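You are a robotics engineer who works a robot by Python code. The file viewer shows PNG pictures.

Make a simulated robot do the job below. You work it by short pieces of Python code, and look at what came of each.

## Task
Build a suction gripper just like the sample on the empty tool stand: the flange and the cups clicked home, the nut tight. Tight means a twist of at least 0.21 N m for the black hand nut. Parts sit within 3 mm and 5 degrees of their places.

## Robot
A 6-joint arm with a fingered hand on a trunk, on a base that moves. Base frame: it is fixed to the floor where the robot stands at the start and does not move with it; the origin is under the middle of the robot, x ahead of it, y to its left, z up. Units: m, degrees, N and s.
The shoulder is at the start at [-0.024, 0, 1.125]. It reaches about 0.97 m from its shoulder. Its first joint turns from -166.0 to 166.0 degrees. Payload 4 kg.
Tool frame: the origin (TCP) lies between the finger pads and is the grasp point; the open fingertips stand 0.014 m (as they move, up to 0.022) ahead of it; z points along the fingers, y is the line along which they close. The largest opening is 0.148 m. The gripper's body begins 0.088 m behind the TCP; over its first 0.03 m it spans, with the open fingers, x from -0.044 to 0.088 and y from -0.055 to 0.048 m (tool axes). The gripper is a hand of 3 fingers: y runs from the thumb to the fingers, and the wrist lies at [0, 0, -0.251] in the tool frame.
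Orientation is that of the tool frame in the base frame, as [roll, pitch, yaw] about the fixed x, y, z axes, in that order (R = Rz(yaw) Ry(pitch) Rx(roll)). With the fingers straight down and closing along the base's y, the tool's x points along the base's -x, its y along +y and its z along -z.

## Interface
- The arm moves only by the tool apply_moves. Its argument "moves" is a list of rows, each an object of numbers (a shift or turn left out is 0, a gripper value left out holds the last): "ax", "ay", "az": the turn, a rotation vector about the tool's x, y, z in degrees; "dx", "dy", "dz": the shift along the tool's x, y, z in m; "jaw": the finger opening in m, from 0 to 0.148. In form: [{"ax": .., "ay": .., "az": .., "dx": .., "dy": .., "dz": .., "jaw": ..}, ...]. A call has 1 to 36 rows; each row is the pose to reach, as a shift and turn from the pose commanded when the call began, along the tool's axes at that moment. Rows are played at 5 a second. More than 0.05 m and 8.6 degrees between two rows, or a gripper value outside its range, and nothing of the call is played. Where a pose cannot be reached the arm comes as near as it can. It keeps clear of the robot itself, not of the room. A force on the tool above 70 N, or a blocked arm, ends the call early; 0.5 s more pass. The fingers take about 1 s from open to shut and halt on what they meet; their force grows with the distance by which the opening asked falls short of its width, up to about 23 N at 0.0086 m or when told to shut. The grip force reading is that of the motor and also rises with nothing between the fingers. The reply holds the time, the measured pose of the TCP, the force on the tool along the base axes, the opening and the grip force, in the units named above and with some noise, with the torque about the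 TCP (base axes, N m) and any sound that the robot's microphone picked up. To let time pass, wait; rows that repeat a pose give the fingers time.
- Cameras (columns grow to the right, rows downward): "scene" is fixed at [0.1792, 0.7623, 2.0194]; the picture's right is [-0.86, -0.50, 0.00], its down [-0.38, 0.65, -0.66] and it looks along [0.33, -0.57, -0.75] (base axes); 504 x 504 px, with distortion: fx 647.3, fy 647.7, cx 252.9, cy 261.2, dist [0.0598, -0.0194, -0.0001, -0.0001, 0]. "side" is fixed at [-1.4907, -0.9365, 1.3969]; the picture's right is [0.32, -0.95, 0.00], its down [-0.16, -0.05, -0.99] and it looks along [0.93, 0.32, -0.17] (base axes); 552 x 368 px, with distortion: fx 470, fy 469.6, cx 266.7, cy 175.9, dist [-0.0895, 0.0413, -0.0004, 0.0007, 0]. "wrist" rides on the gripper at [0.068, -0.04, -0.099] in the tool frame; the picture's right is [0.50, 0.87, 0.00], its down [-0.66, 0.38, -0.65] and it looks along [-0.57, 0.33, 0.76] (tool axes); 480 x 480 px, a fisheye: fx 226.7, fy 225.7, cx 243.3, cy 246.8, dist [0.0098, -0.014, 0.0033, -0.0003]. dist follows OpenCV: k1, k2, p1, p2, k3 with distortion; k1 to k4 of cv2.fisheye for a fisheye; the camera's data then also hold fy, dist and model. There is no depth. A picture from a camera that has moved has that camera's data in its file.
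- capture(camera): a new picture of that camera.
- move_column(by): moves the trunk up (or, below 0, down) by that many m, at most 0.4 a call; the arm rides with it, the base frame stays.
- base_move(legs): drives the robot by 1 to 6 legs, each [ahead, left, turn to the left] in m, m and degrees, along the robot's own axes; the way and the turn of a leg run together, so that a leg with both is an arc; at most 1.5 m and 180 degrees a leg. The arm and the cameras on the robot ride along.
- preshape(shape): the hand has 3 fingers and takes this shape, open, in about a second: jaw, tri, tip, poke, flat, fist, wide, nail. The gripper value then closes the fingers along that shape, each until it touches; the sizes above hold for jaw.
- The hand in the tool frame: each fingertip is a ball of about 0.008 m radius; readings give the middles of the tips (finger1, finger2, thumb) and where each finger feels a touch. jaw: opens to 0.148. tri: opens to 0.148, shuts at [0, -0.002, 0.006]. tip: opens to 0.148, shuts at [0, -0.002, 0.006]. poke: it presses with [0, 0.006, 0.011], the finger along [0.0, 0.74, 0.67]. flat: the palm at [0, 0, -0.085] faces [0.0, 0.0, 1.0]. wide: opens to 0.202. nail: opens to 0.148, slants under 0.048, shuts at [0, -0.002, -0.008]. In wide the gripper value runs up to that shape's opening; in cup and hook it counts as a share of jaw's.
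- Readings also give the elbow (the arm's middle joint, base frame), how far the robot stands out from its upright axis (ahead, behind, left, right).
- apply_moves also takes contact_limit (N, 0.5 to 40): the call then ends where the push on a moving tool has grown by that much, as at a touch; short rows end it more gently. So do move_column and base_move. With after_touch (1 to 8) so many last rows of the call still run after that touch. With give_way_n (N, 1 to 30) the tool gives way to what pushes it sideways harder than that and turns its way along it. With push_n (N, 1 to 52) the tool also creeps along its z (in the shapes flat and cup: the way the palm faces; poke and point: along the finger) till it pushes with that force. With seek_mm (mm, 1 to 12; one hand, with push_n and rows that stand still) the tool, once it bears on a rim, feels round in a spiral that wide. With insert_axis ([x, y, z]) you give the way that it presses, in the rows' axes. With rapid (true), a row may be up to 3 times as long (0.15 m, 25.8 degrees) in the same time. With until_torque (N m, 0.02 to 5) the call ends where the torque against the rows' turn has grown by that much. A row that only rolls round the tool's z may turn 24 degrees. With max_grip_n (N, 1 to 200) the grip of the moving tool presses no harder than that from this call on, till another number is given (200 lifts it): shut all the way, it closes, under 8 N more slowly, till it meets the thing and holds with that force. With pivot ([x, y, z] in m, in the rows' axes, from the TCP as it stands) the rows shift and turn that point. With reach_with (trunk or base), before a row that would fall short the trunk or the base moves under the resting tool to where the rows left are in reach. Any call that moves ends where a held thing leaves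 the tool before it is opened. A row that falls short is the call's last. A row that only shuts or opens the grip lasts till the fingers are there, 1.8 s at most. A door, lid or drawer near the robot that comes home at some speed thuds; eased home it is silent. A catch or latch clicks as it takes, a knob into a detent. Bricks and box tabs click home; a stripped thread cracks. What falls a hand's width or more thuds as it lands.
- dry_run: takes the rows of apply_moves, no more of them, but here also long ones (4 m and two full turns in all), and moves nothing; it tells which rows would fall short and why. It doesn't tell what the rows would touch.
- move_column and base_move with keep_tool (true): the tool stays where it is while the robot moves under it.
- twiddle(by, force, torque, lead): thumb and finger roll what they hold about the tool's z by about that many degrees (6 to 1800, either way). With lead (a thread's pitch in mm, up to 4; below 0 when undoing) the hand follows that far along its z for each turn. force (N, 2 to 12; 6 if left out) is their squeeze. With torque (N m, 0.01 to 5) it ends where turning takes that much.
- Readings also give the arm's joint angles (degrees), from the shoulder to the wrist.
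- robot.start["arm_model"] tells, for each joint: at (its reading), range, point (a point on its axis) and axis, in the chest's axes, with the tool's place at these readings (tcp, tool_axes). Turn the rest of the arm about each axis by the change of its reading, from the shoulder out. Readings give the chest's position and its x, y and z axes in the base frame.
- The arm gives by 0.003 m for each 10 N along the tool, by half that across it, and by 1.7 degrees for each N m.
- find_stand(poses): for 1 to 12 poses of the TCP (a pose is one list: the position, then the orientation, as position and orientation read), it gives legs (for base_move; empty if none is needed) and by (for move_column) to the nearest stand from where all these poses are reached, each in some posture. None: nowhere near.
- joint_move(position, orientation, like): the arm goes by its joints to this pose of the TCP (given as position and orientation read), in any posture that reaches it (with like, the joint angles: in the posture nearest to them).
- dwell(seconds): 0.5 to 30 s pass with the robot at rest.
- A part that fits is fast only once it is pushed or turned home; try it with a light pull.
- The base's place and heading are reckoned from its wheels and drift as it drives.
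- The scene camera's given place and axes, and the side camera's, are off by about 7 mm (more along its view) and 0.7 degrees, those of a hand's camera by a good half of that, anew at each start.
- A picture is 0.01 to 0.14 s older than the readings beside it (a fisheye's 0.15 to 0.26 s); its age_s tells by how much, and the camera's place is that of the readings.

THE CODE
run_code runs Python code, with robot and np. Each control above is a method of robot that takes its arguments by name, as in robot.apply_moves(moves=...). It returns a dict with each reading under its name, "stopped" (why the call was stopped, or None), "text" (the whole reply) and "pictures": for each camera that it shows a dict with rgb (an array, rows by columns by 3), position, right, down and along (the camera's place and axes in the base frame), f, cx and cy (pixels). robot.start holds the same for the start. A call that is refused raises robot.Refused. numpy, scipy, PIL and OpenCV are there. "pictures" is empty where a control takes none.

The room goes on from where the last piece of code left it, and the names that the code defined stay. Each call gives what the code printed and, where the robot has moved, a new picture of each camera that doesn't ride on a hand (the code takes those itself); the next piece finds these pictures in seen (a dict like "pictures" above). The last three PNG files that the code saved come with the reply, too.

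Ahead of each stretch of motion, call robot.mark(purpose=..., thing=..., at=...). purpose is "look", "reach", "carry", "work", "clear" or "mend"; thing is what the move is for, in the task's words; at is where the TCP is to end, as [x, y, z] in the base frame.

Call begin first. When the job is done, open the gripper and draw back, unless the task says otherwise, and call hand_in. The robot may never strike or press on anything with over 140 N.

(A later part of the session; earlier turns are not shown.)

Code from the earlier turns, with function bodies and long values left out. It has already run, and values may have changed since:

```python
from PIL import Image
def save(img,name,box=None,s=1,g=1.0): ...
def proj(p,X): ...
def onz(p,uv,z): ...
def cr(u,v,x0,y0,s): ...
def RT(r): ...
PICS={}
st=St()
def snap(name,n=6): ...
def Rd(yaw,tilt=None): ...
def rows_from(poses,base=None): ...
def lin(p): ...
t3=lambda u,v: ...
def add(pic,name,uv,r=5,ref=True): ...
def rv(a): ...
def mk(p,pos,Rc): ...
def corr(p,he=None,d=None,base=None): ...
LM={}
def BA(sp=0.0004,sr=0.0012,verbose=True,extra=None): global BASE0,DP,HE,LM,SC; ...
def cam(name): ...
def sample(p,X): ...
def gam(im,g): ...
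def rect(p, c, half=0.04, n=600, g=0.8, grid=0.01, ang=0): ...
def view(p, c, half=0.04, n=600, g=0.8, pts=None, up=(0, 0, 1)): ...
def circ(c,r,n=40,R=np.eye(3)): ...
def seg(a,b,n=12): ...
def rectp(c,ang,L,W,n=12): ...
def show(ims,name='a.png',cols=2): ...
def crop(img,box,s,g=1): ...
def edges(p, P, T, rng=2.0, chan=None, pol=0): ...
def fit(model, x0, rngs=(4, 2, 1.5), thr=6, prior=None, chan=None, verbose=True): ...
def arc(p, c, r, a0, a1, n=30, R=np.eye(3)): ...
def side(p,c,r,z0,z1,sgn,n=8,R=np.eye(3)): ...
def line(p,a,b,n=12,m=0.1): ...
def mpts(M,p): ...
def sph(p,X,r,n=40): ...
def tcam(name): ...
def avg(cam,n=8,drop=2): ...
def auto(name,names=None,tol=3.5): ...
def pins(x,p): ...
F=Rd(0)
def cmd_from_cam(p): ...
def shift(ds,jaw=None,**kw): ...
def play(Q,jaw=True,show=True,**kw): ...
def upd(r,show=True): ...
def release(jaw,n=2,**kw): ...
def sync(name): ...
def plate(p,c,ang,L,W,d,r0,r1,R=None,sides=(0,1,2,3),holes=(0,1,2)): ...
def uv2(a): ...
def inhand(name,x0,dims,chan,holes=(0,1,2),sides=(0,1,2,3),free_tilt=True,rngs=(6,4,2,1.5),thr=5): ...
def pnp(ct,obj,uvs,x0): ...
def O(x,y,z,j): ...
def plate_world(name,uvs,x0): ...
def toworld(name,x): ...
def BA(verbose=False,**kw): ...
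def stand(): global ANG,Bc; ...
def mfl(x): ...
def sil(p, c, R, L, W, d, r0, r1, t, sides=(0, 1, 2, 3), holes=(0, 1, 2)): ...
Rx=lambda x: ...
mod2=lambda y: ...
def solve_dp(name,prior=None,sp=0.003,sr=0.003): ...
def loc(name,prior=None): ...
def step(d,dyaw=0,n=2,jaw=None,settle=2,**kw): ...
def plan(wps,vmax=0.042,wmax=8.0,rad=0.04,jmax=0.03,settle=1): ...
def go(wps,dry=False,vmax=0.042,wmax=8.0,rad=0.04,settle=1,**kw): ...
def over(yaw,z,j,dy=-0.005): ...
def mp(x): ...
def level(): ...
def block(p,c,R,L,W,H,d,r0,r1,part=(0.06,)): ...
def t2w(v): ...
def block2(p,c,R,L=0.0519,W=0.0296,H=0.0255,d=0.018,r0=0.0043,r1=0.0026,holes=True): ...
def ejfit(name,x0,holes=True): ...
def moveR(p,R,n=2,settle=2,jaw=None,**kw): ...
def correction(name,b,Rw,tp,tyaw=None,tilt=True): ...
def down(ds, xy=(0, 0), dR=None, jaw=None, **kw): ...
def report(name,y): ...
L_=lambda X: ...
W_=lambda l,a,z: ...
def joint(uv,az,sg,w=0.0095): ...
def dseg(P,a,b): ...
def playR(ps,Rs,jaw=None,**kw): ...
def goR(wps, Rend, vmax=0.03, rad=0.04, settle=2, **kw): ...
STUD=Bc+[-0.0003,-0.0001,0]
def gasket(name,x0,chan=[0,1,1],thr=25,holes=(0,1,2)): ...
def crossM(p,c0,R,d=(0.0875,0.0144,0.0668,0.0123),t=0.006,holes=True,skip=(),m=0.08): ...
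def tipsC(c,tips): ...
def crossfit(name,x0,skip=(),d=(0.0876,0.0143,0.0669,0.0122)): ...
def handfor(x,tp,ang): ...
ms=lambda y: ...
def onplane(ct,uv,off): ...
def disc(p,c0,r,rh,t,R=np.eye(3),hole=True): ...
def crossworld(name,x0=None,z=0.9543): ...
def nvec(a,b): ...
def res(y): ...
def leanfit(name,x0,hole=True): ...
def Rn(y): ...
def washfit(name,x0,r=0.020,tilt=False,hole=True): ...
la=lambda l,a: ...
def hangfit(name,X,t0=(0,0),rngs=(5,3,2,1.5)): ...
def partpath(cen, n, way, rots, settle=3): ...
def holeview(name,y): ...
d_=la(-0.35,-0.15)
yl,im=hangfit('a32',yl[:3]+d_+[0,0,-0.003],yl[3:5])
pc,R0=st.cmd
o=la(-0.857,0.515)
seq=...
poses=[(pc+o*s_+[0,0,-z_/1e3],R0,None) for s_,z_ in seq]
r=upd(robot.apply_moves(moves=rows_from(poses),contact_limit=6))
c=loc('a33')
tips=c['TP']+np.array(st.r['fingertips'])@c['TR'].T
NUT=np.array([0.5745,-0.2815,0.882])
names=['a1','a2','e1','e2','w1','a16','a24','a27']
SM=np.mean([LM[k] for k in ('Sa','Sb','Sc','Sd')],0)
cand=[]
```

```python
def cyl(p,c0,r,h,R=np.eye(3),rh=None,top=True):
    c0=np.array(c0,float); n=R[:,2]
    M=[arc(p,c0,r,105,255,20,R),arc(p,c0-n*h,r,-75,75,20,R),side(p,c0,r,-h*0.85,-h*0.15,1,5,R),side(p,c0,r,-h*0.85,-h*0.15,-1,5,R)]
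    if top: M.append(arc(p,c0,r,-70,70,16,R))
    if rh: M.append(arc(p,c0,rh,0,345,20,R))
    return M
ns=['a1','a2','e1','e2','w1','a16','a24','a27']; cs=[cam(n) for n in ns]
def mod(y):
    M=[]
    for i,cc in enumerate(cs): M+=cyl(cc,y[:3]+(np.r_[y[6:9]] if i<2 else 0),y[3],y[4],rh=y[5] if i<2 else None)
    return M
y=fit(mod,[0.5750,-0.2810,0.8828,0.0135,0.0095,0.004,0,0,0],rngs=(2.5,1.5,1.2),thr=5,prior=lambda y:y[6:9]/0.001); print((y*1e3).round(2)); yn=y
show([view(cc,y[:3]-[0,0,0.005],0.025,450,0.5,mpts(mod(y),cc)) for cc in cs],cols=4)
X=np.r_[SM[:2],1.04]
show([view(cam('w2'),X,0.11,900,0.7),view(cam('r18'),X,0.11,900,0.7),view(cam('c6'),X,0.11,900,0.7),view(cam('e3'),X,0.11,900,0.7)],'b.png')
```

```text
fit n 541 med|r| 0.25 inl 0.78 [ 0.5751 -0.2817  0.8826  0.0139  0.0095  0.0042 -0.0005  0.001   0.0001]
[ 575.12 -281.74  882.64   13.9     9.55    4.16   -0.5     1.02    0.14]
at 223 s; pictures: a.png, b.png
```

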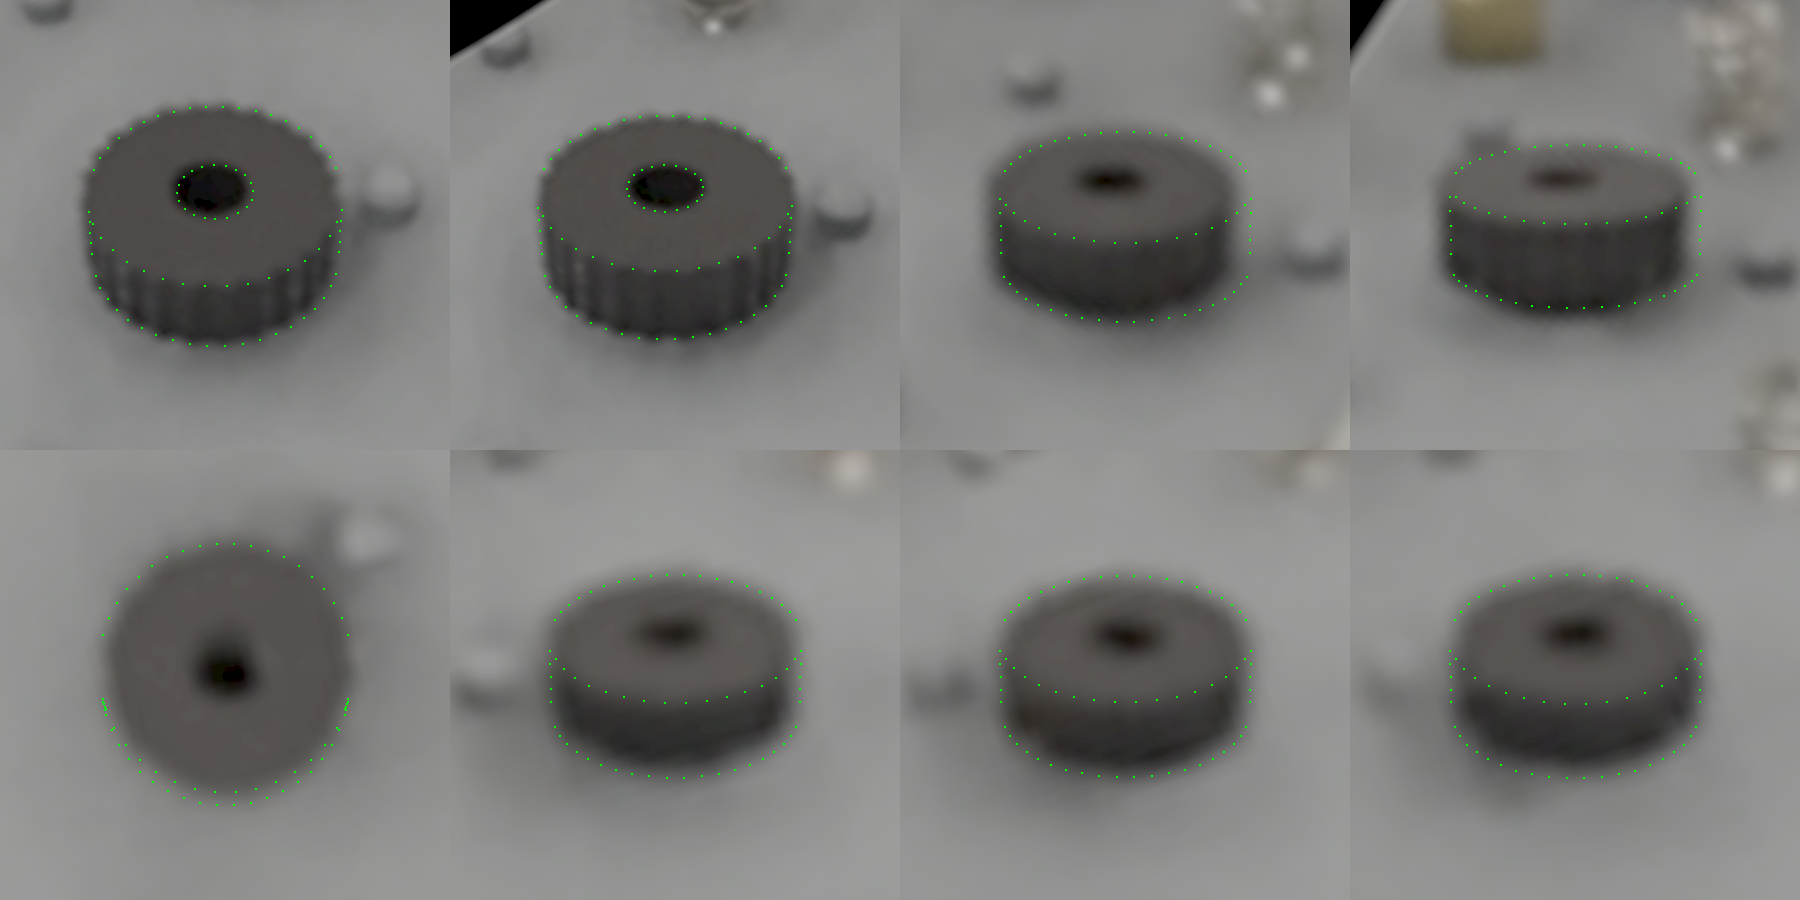

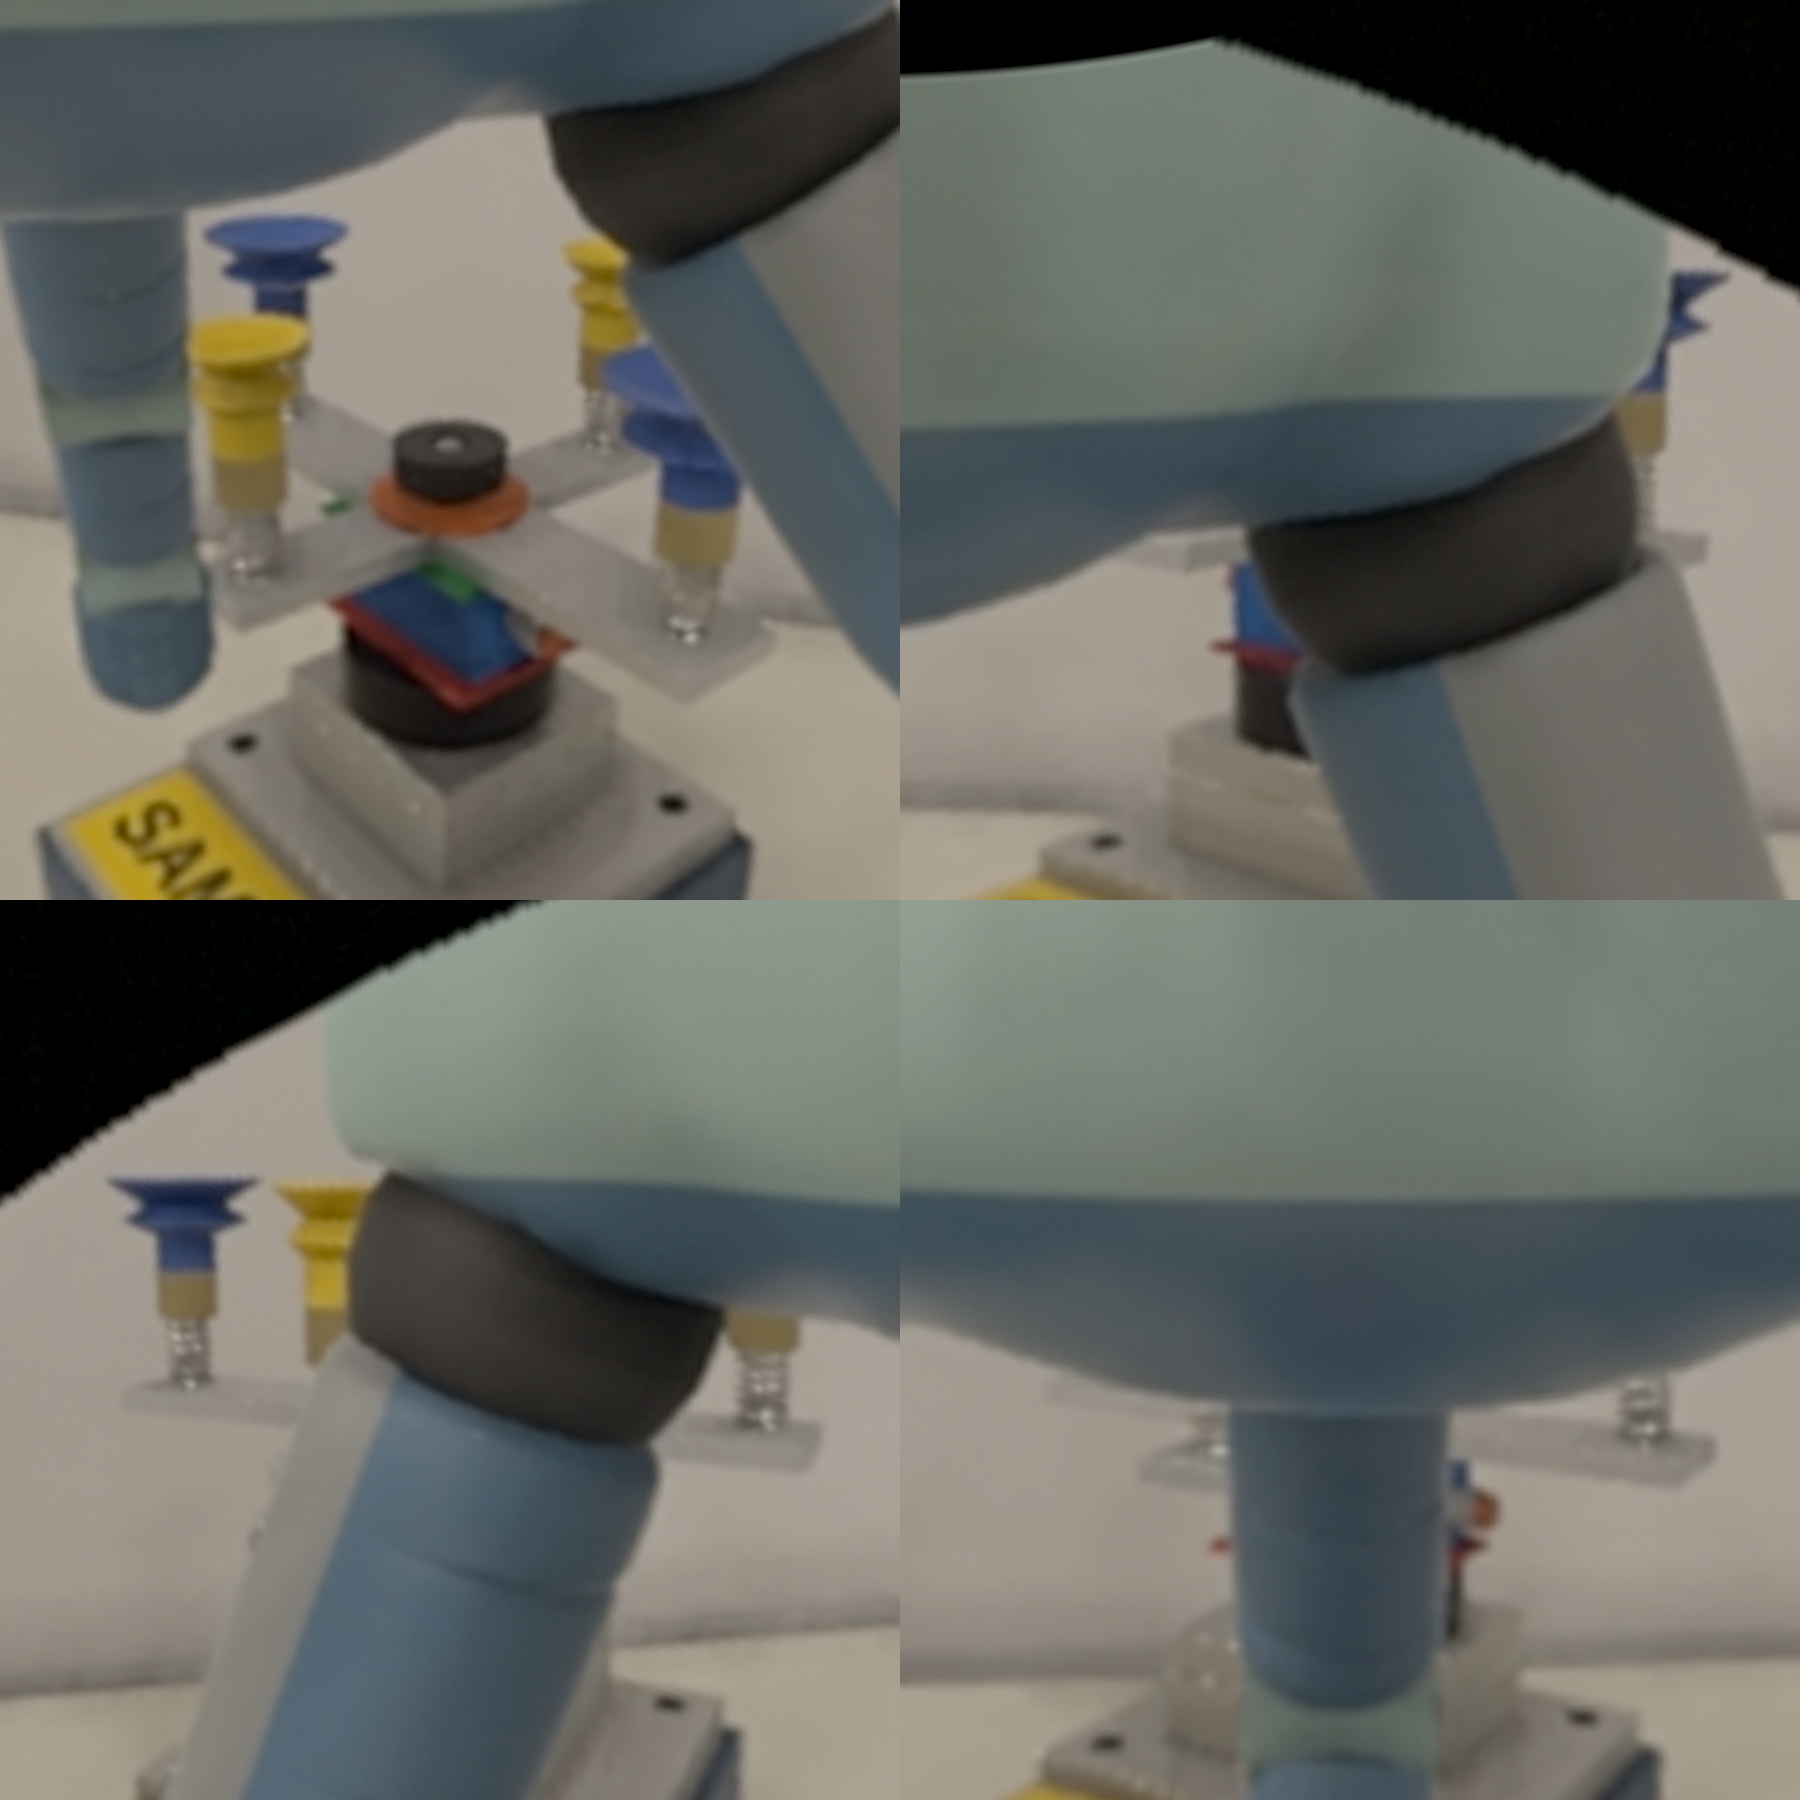

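```python
NUT=np.array([0.5750,-0.2814,0.8826])
robot.mark(purpose='reach',thing='black hand nut',at=[0.575,-0.2814,0.885])
p0=st.cmd[0]
r=goR([p0+[0,0,0.075],[0.59,-0.16,1.03],np.r_[NUT[:2],0.945]],Rd(55),vmax=0.04,rad=0.035,settle=1)
r=upd(robot.preshape(shape='tip')); st.jaw=0.148; print(r['fingertips'])
p=snap('n1'); c=loc('n1'); save(p['rgb'],'a.png',s=2.4,g=0.75)
```

```text
clock 225.8 | positi [0.5742, -0.2821, 0.9455] | orient [-180.0, -0.1, 55.1] | force [-0.2, -0.4, 0.0] | moment [0.0, 0.02, 0.02] | grippe 0.0419 | finger 0.0
clock 226.7 | positi [0.5744, -0.282, 0.9454] | orient [-179.9, -0.2, 55.2] | force [0.8, 0.2, 0.7] | moment [0.0, 0.03, -0.04] | grippe 0.1427 | finger 0.0
[[0.0701, 0.0392, 0.0065], [-0.0704, 0.0393, 0.0055], [-0.0003, -0.0794, 0.0075]]
loc n1 ['T2', 'T3'] maxres 0.01 DP [ 0.9  1.1 -1.8] sd [0.63 0.45 0.57] TP [ 0.5758 -0.2816  0.9433] rpy [179.96  -0.03  55.26]
at 227 s; pictures: scene, side, a.png
```

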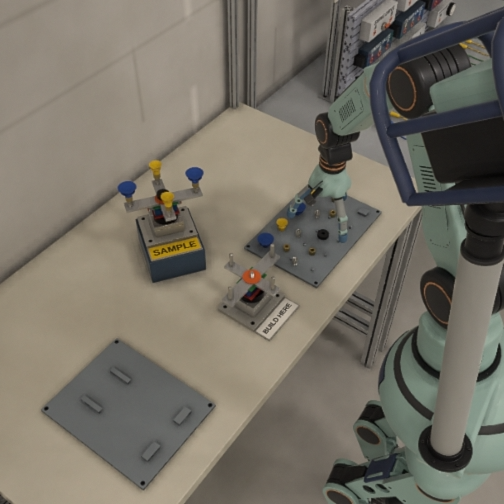

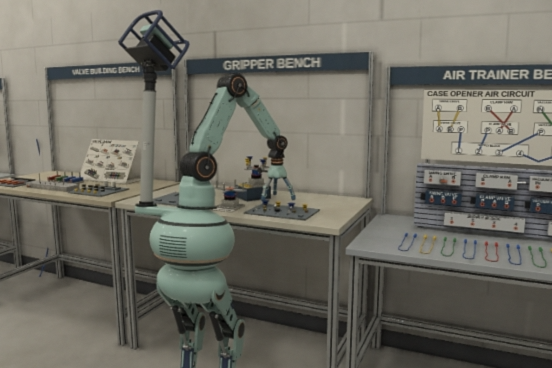

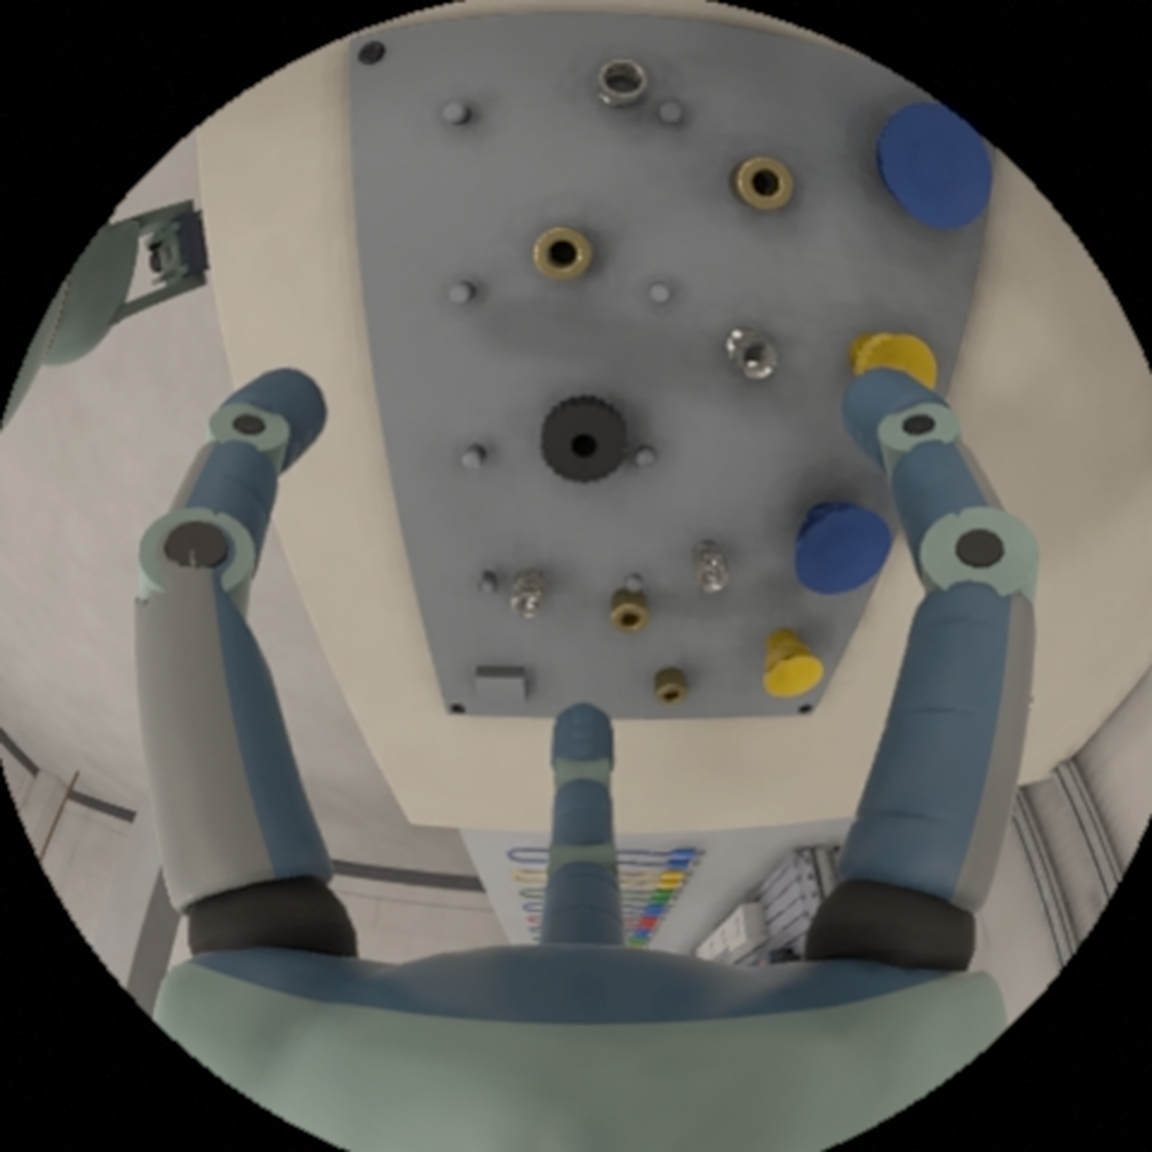

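```python
s24=lambda u_,v_:cr(u_,v_,0,0,2.4)
add('n1','T4',s24(371,52),r=8); o=solve_dp('n1'); c=cam('n1'); print(DP['n1']*1e3,np.abs(o[0].fun[:-6]).max()*.15,c['TP'])
ZT=0.8683; cw1=cam('w1'); YB=[1,0.5,-1.5]
SL={}
for k,q in (('sl1',(671,692)),('sl2',(629,617)),('sl3',(563,253)),('sl4',(764,182))):
    X=onz(c,s24(*q),0.8805); cs=[c,cw1]+([cam('a1')] if k=='sl1' else [])+([cam('a16')] if k=='sl3' else [])
    mod=lambda y:sum([cyl(cc,y[:3],y[3],y[2]-ZT,top=False) for cc in cs],[])
    y=fit(mod,np.r_[X,0.008],rngs=(2,1.5),chan=YB,thr=8,verbose=False); print(k,(y*1e3).round(2)); SL[k]=y[:3]
CUP={}
for k,q,rr in (('b1',(935,165),0.02),('y1',(897,368),0.014),('b2',(843,552),0.02),('y2',(792,675),0.014)):
    X=onz(c,s24(*q),0.896); ch=[-1,0,1] if k[0]=='b' else YB
    mod=lambda y:[arc(cc,y[:3],y[3],70,290,30) for cc in (c,cw1)]+([arc(cam('a1'),y[:3],y[3],70,290,30)] if k[0]=='y' else [arc(cam('c9'),y[:3],y[3],70,290,30)])
    y=fit(mod,np.r_[X,rr],rngs=(3,2,1.5),chan=ch,thr=10,verbose=False); print(k,(y*1e3).round(2)); CUP[k]=y[:4]
SP={}
for k,q,q2 in (('sp1',(622,81),(885,535)),('sp2',(755,357),(696,510)),('sp3',(712,577),None),('sp4',(527,600),None)):
    SP[k]=onz(c,s24(*q),0.888); print(k,SP[k])
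PEG=[onz(c,s24(*q),0.8745) for q in ((455,112),(459,292),(473,458),(488,583),(671,112),(660,292),(646,456),(634,581))]; print(np.array(PEG))
mod=lambda y:cyl(c,[y[0],y[1],0.8826],y[2],0.0095,rh=0.0041)
y=fit(mod,[*NUT[:2],0.0138],rngs=(2,1.5),thr=5); print(y); NUT=np.r_[y[:2],0.8826]
ims=[]
for k in SP:
    P_=np.vstack([circ(SP[k],0.0065,24),circ(np.r_[SP[k][:2],ZT],0.0065,24)])
    ims+= [view(cc,SP[k]-[0,0,0.01],0.02,440,0.6,P_) for cc in (c,cw1,cam('a1') if k in('sp2','sp4') else cam('a16') if k=='sp1' else cam('e2'))]
show(ims,cols=3)
```

```text
[ 0.7961  1.2612 -1.1111  3.2352 -0.5111  0.5365] 0.1227983705908855 [ 0.5757 -0.2814  0.944 ]
sl1 [ 607.17 -416.97  879.88    7.51]
sl2 [ 588.13 -363.52  879.56    7.49]
sl3 [ 574.44 -219.98  880.87    7.76]
sl4 [ 635.69 -198.69  873.63    8.05]
b1 [ 683.36 -185.56  892.96   19.89]
y1 [ 677.19 -253.89  892.7    12.52]
b2 [ 669.15 -325.11  892.05   19.83]
y2 [ 661.25 -393.86  892.39   13.89]
sp1 [ 0.5946 -0.1704  0.888 ]
sp2 [ 0.6286 -0.2521  0.888 ]
sp3 [ 0.6192 -0.3359  0.888 ]
sp4 [ 0.5489 -0.3416  0.888 ]
[[ 0.549  -0.1713  0.8745]
 [ 0.5425 -0.2284  0.8745]
 [ 0.5368 -0.2864  0.8745]
 [ 0.5314 -0.343   0.8745]
 [ 0.6085 -0.1777  0.8745]
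 [ 0.6024 -0.2344  0.8745]
 [ 0.5963 -0.291   0.8745]
 [ 0.5905 -0.3468  0.8745]]
fit n 81 med|r| 0.17 inl 0.93 [ 0.5756 -0.2815  0.014 ]
[ 0.5756 -0.2815  0.014 ]
at 227 s; pictures: a.png
```

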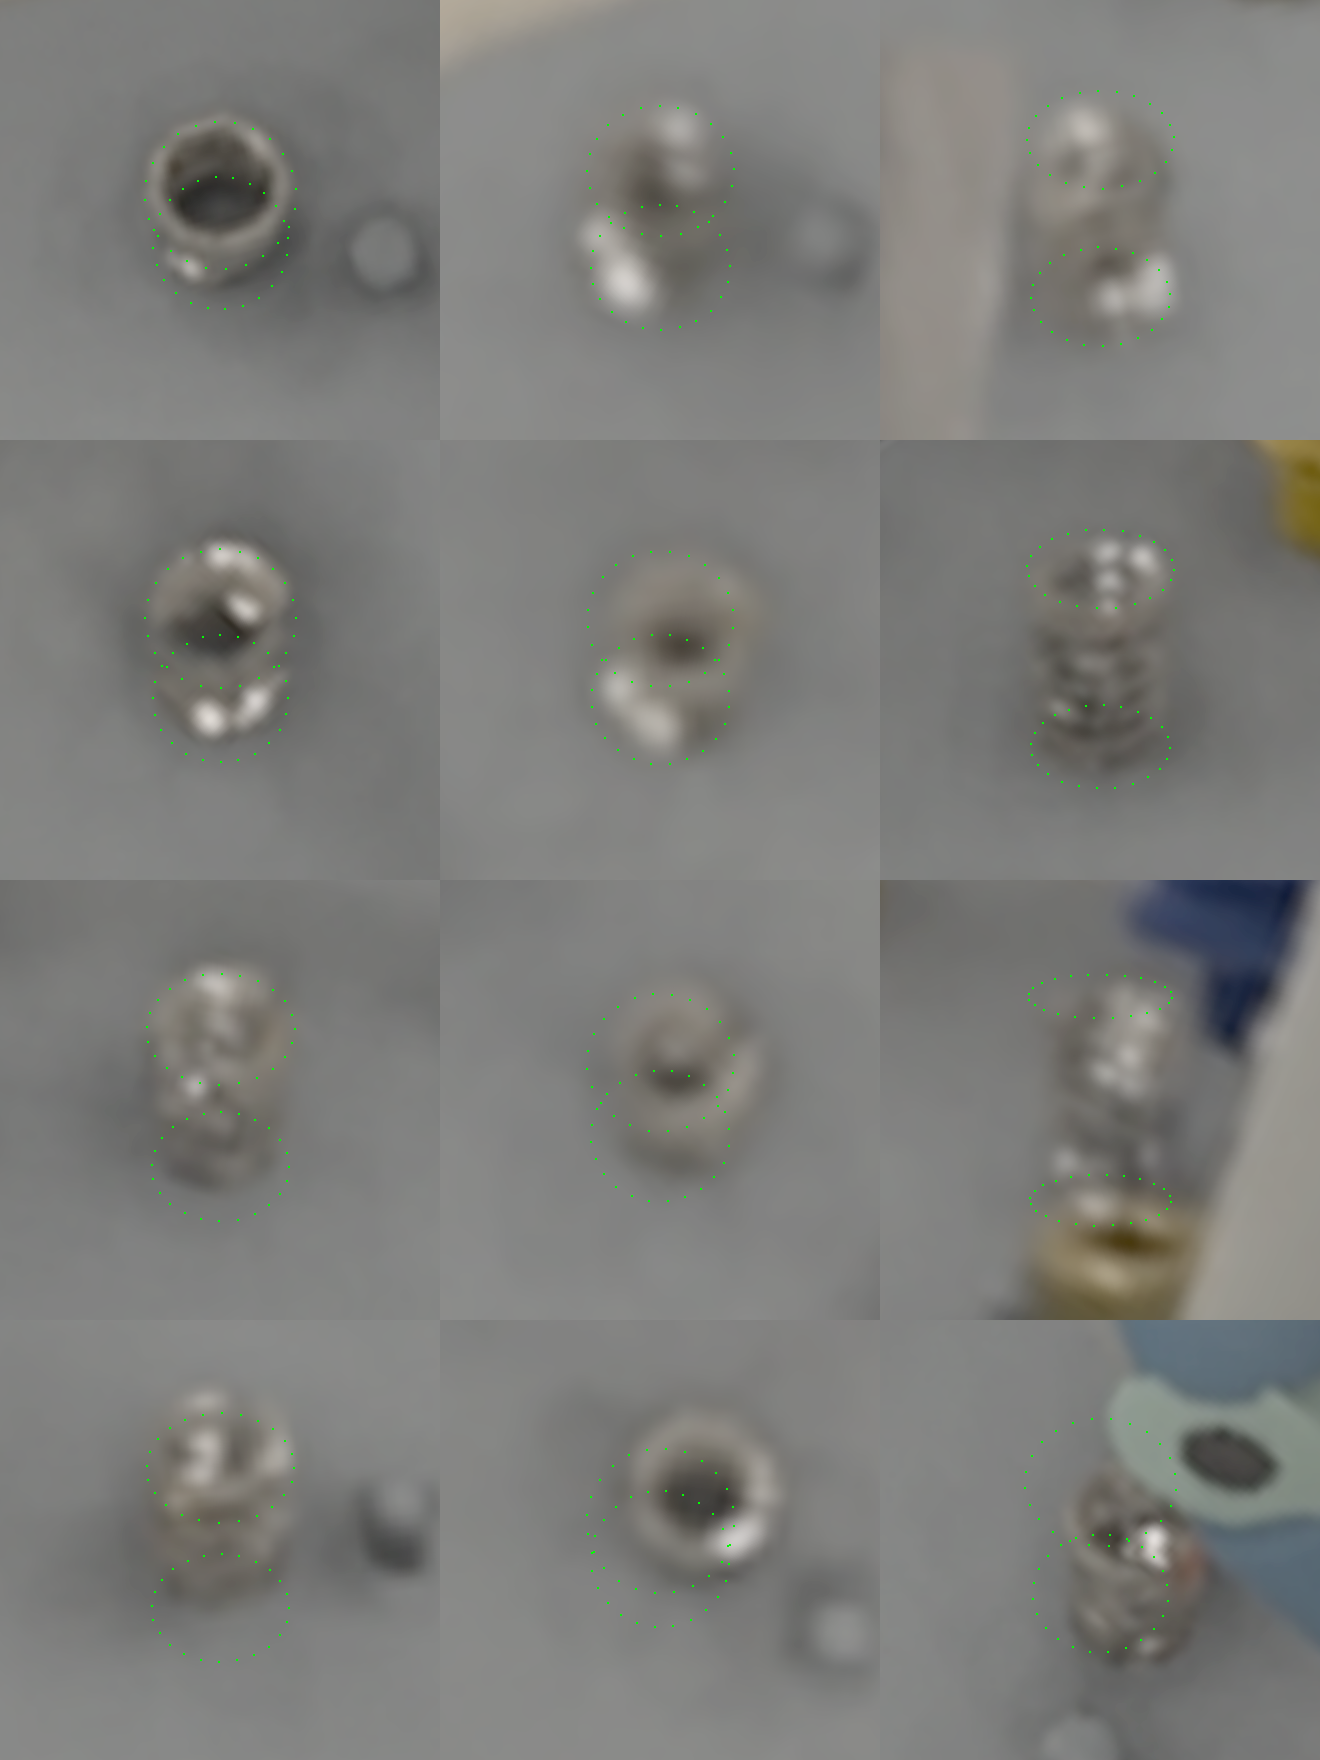

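```python
off=st.cmd[0]-c['TP']; T=np.r_[NUT[:2],0.8852]+off
r=go([(T+[0,0,0.035],55,0.045),(T,55,0.040)],vmax=0.016,rad=0.01,settle=3)
p=snap('n2'); c=loc('n2',DP['n1']); print(r['fingertips'])
def nutfit(name,x0,tilt=False):
    ct=tcam(name); mod=lambda y:cyl(ct,y[:3],0.0139,0.0095,rv([y[3],y[4],0]),rh=0.0041)
    y=fit(mod,x0[:5],rngs=(4,2,1.5),thr=5,prior=lambda y:y[3:5]/(0.05 if tilt else 0.0005)); cw,a=toworld(name,np.r_[y[:3],0])
    print('in hand',(y[:3]*1e3).round(2),np.degrees(y[3:5]).round(1),'world',cw,L_(cw))
    return y,cw,view(ct,y[:3],0.03,800,0.55,mpts(mod(y),ct))
xn,cw,im=nutfit('n2',[0,0,-0.0026,0,0]); Image.fromarray(im).save('a.png')
```

```text
clock 229.2 | positi [0.5757, -0.2834, 0.8856] | orient [180.0, -0.2, 55.2] | force [0.3, 0.2, 0.5] | moment [-0.03, -0.04, 0.01] | grippe 0.0437 | finger 1.8
    {'mean force': [-0.13, 0.02, -0.2]}
loc n2 ['T3'] maxres 0.00 DP [ 1.1  1.2 -1.3] sd [1.11 2.55 1.36] TP [ 0.5765 -0.2818  0.8853] rpy [179.9   -0.08  55.2 ]
[[0.0228, 0.0138, 0.0046], [-0.0234, 0.0128, 0.005], [0.0004, -0.0311, 0.0054]]
fit n 78 med|r| 0.2 inl 0.91 [ 0.0011  0.0009 -0.0019  0.      0.    ]
in hand [ 1.15  0.89 -1.86] [0. 0.] world [ 0.5764 -0.2804  0.8835] [-265.3  -20.4  883.5]
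at 229 s; pictures: scene, side, a.png
```

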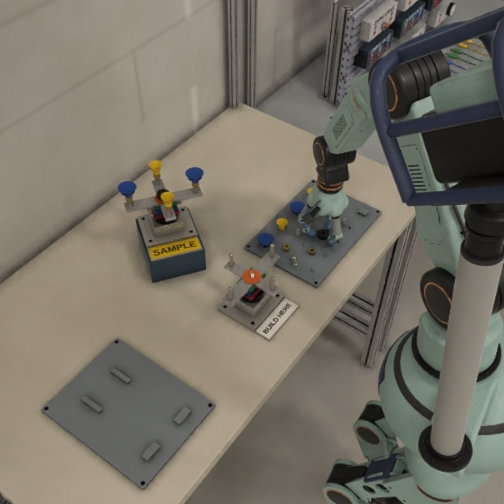

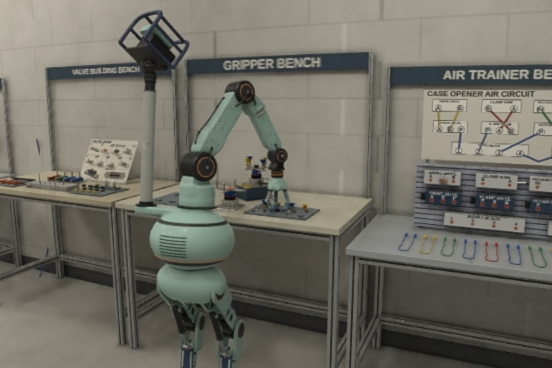

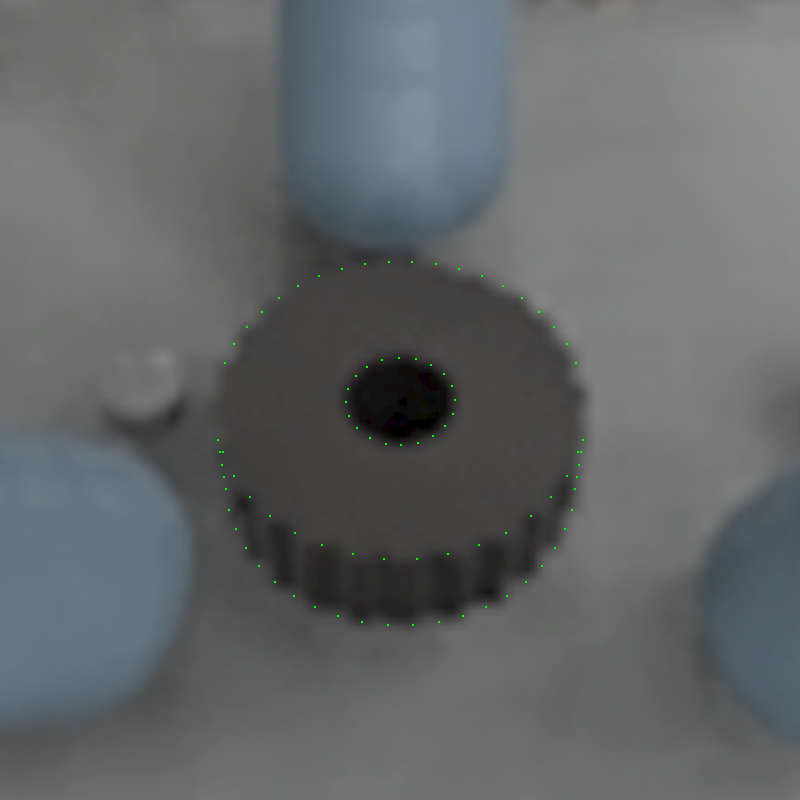

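```python
pc,R0=st.cmd; d_=t2w([0.0008,-0.0008,-0.0008])
poses=[(pc+d_*k,R0,j) for k,j in ((0.6,0.035),(1,0.030),(1,0.025),(1,0.020),(1,0.016),(1,0.016),(1,0.016))]
r=upd(robot.apply_moves(moves=rows_from(poses),max_grip_n=8)); st.cmd=poses[-1][:2]; st.jaw=0.016; print(r['fingertips'])
p=snap('n3'); c=loc('n3',DP['n2'])
xn,cw,im=nutfit('n3',[0,0.002,-0.0012,0,0],tilt=True); Image.fromarray(im).save('a.png')
```

```text
clock 231.6 | positi [0.5747, -0.2819, 0.885] | orient [180.0, -0.2, 55.2] | force [0.0, 1.3, -1.0] | moment [-0.01, 0.03, 0.01] | grippe 0.0291 | finger 8.5
    {'mean force': [-0.26, 0.07, 0.15], 'touch': [[0.0112, 0.0055, 0.0041], [-0.011, 0.0061, 0.0039], [-0.0001, -0.0149, 0.0051]]}
[[0.0159, 0.0088, 0.0052], [-0.0163, 0.0084, 0.004], [0.0009, -0.0206, 0.0054]]
loc n3 ['T3'] maxres 0.00 DP [1.  0.6 0.1] sd [1.13 2.58 1.37] TP [ 0.5772 -0.2816  0.8842] rpy [-179.99   -0.1    55.23]
fit n 62 med|r| 0.21 inl 0.89 [ 0.0015  0.0026 -0.0003 -0.0178  0.0204]
in hand [ 1.52  2.62 -0.31] [-1.   1.2] world [ 0.576  -0.2789  0.8839] [-263.8  -21.   883.9]
at 232 s; pictures: scene, side, a.png
```

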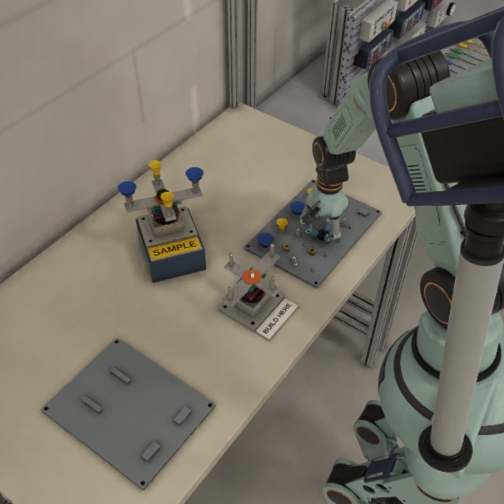

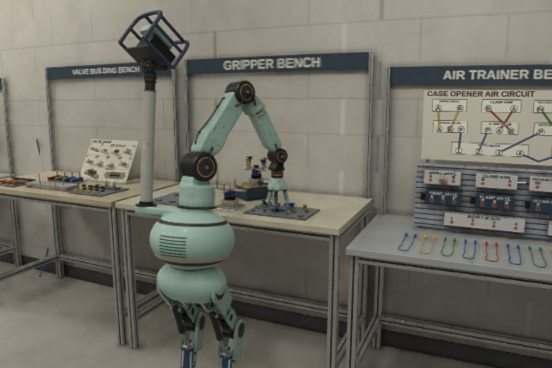

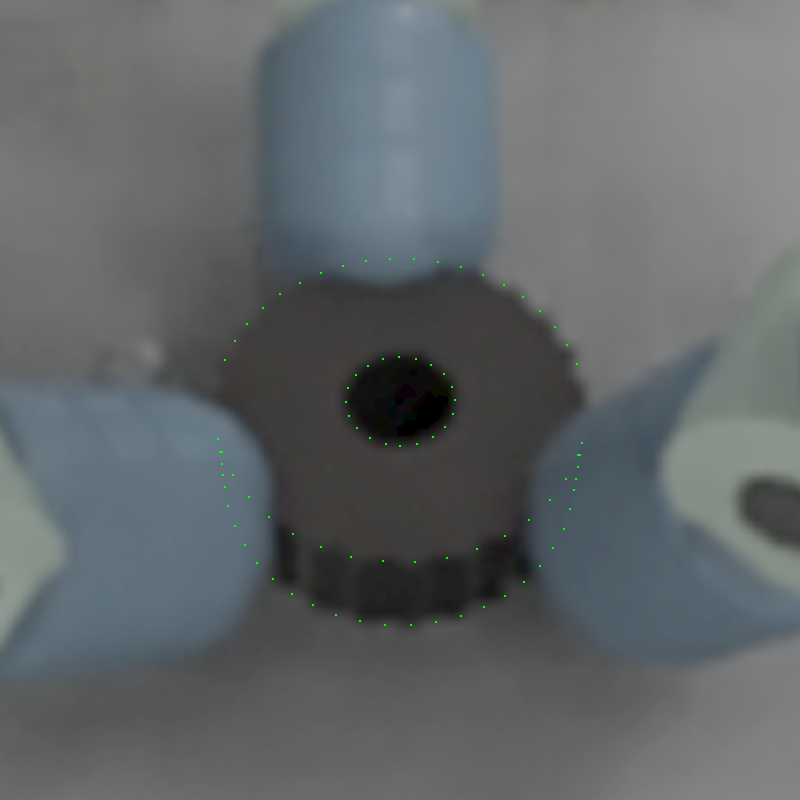

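```python
robot.mark(purpose='carry',thing='black hand nut',at=[0.627,-0.018,0.987])
xn0=np.array([0.0003,0.00185,-0.002])
p0=st.cmd[0].copy(); Rh=Rd(116); ph=np.array([*STUD[:2],0.9707+0.014+0.003])-Rh@F@xn0+[-0.0012,0.0,0.002]
Q0=np.array([[*(p0+[0,0,d]),55,0.016] for d in (0.003,0.012)])
sv=st.cmd; st.cmd=(Q0[-1,:3],Rd(55))
Q=plan([(np.r_[p0[:2],0.96],58,0.016),(np.r_[0.60,-0.16,1.04],85,0.016),(np.r_[ph[:2],1.04],116,0.016),(ph,116,0.016)],vmax=0.036,rad=0.025,settle=3); st.cmd=sv
Q=np.vstack([Q0,Q]); print(len(Q))
r=play(Q,jaw=False); print(r['fingertips'])
p=snap('n4'); c=loc('n4')
def nutfit(name,x0,tilt=False,R_=0.01412):
    ct=tcam(name); mod=lambda y:cyl(ct,y[:3],R_,0.0096,rv([y[3],y[4],0]),rh=0.0042)
    y=fit(mod,x0[:5],rngs=(3,2,1.5),thr=5,prior=lambda y:y[3:5]/(0.05 if tilt else 0.0005)); cw,a=toworld(name,np.r_[y[:3],0])
    print('in hand',(y[:3]*1e3).round(2),np.degrees(y[3:5]).round(1),'world',cw,L_(cw))
    return y,cw,view(ct,y[:3],0.03,800,0.55,mpts(mod(y),ct))
xn,cw,im=nutfit('n4',np.r_[xn0,0,0],tilt=True); y2,i2=crossworld('n4'); Image.fromarray(im).save('a.png'); save(p['rgb'],'b.png',s=2,g=0.8)
```

```text
18
clock 235.3 | positi [0.6261, -0.0194, 0.9917] | orient [179.9, 0.0, 116.0] | force [-0.1, 0.2, -0.4] | moment [0.01, -0.01, -0.01] | grippe 0.0291 | finger 8.1
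    {'mean force': [-0.09, -0.12, -0.59], 'touch': [[0.0112, 0.007, 0.0037], [-0.0111, 0.0064, 0.0041], [0.0005, -0.0161, 0.0052]]}
[[0.0168, 0.0099, 0.0039], [-0.0163, 0.0084, 0.004], [0.0009, -0.0206, 0.0054]]
loc n4 ['Bb', 'Sa', 'T1', 'T4'] maxres 0.21 DP [-1.   0.2  0.3] sd [0.21 0.3  0.33] TP [ 0.6261 -0.0181  0.9904] rpy [179.71  -0.12 116.02]
fit n 58 med|r| 0.16 inl 0.91 [-0.0003  0.0016 -0.0028 -0.0211  0.0085]
in hand [-0.28  1.61 -2.82] [-1.2  0.5] world [ 0.6248 -0.019   0.9876] [ -0.2  -0.8 987.6]
fit n 101 med|r| 0.42 inl 0.59 [ 0.6253 -0.0187  1.4475]
n4 cross - stud mm [-0.02  0.36] 82.94
at 235 s; pictures: scene, side, a.png, b.png
```

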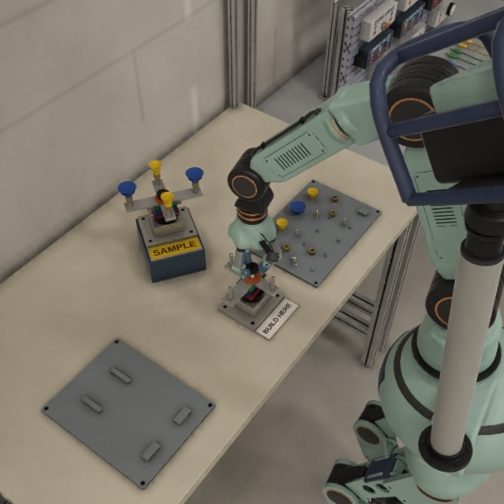

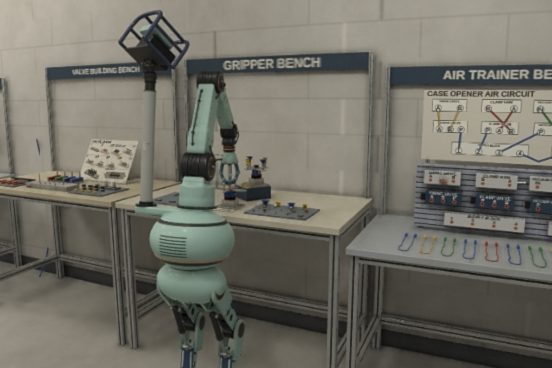

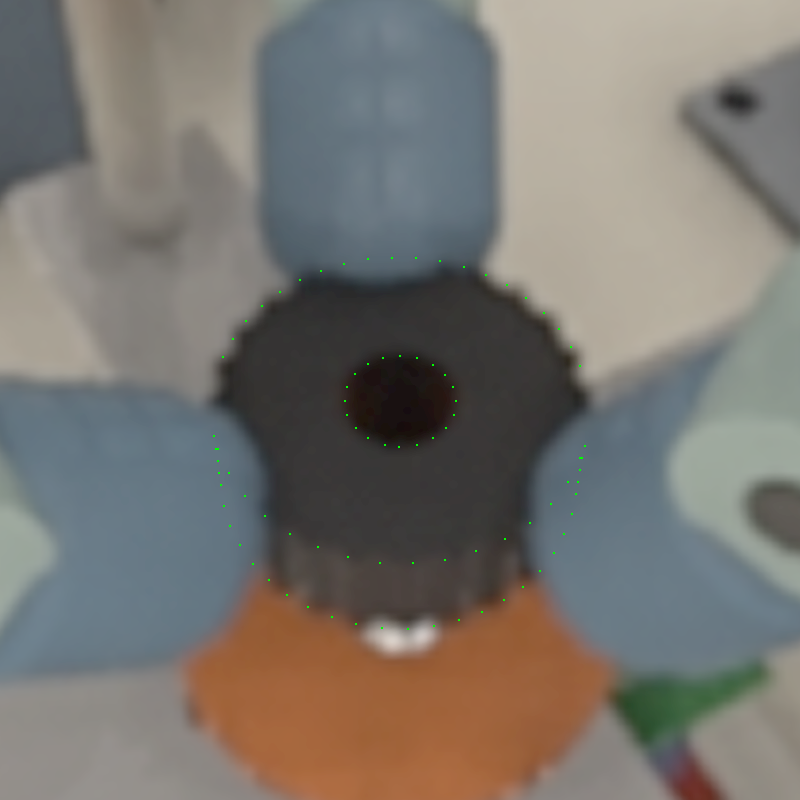

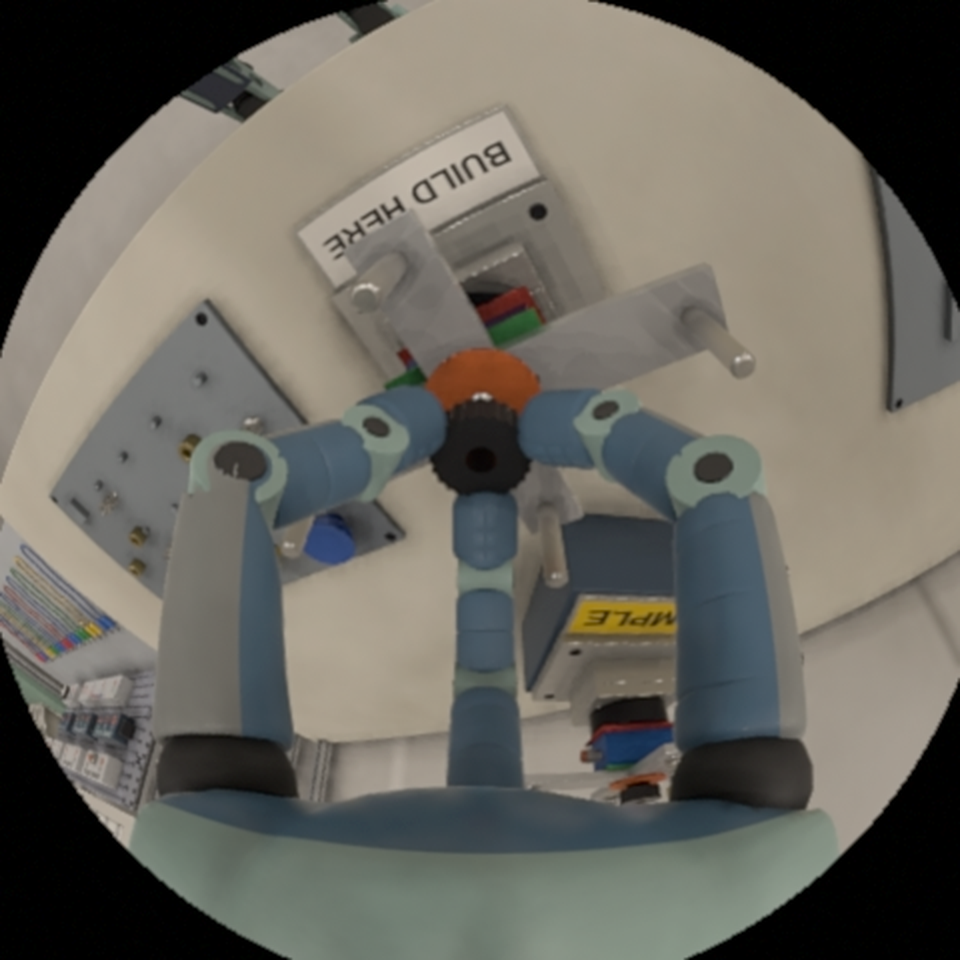

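```python
d_=la(0.1,1.0)
r=down([0.0005,0.001,0.002,0.003,0.004,0.005,0.006,0.007,0.008,0.009,0.010,0.011,0.012],xy=d_[:2],contact_limit=2.5)
p=snap('n5'); c=loc('n5')
xn,cw,im=nutfit('n5',xn,tilt=True); Image.fromarray(im).save('a.png'); print(r['text'])
```

```text
clock 238.3 | positi [0.6256, -0.0194, 0.9799] | orient [179.9, 0.0, 116.0] | force [1.3, -0.2, 0.4] | moment [0.01, -0.01, 0.01] | grippe 0.0296 | finger 8.1
    {'touch': [[0.0118, 0.0056, 0.0036], [-0.0113, 0.0058, 0.0042], [-0.0006, -0.0156, 0.0048]]}
loc n5 ['Bb', 'Sa', 'T1', 'T4'] maxres 0.24 DP [-0.5 -0.8  0.6] sd [0.19 0.27 0.31] TP [ 0.6269 -0.0187  0.979 ] rpy [179.72  -0.18 116.01]
fit n 58 med|r| 0.23 inl 0.86 [-0.0003  0.0018 -0.0026 -0.009  -0.008 ]
in hand [-0.33  1.84 -2.6 ] [-0.5 -0.5] world [ 0.6254 -0.0198  0.9764] [ -0.9  -0.1 976.4]
clock: 238.3
position: [0.6256, -0.0194, 0.9799]
orientation: [179.9, 0.0, 116.0]
force: [1.3, -0.2, 0.4]
moment: [0.01, -0.01, 0.01]
gripper_width: 0.0296
finger_force: 8.1
shape: tip
fingertips: [[0.016, 0.0084, 0.0034], [-0.0163, 0.0084, 0.004], [0.0009, -0.0206, 0.0054]]
touch: [[0.0118, 0.0056, 0.0036], [-0.0113, 0.0058, 0.0042], [-0.0006, -0.0156, 0.0048]]
joint angles: [-5.9, 11.9, 0.0, 119.5, -1.1, 41.0, -19.6]
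elbow: [0.3754, -0.0466, 1.4663]
joints allow a turn about the tool's z of: [190.0, -150.0]
trunk travel left (down, up): [-0.275, 0.042]
robot x, y, heading: [0.2342, -0.0571, -0.2]
stands out: [0.447, 0.278, 0.361, 0.26]
chest position: [0.1824, -0.0587, 1.1293]
chest axes: [[0.9912, -0.0043, -0.1323], [0.0043, 1.0, 0.0], [0.1323, -0.0006, 0.9912]]
at 238 s; pictures: scene, side, a.png
```

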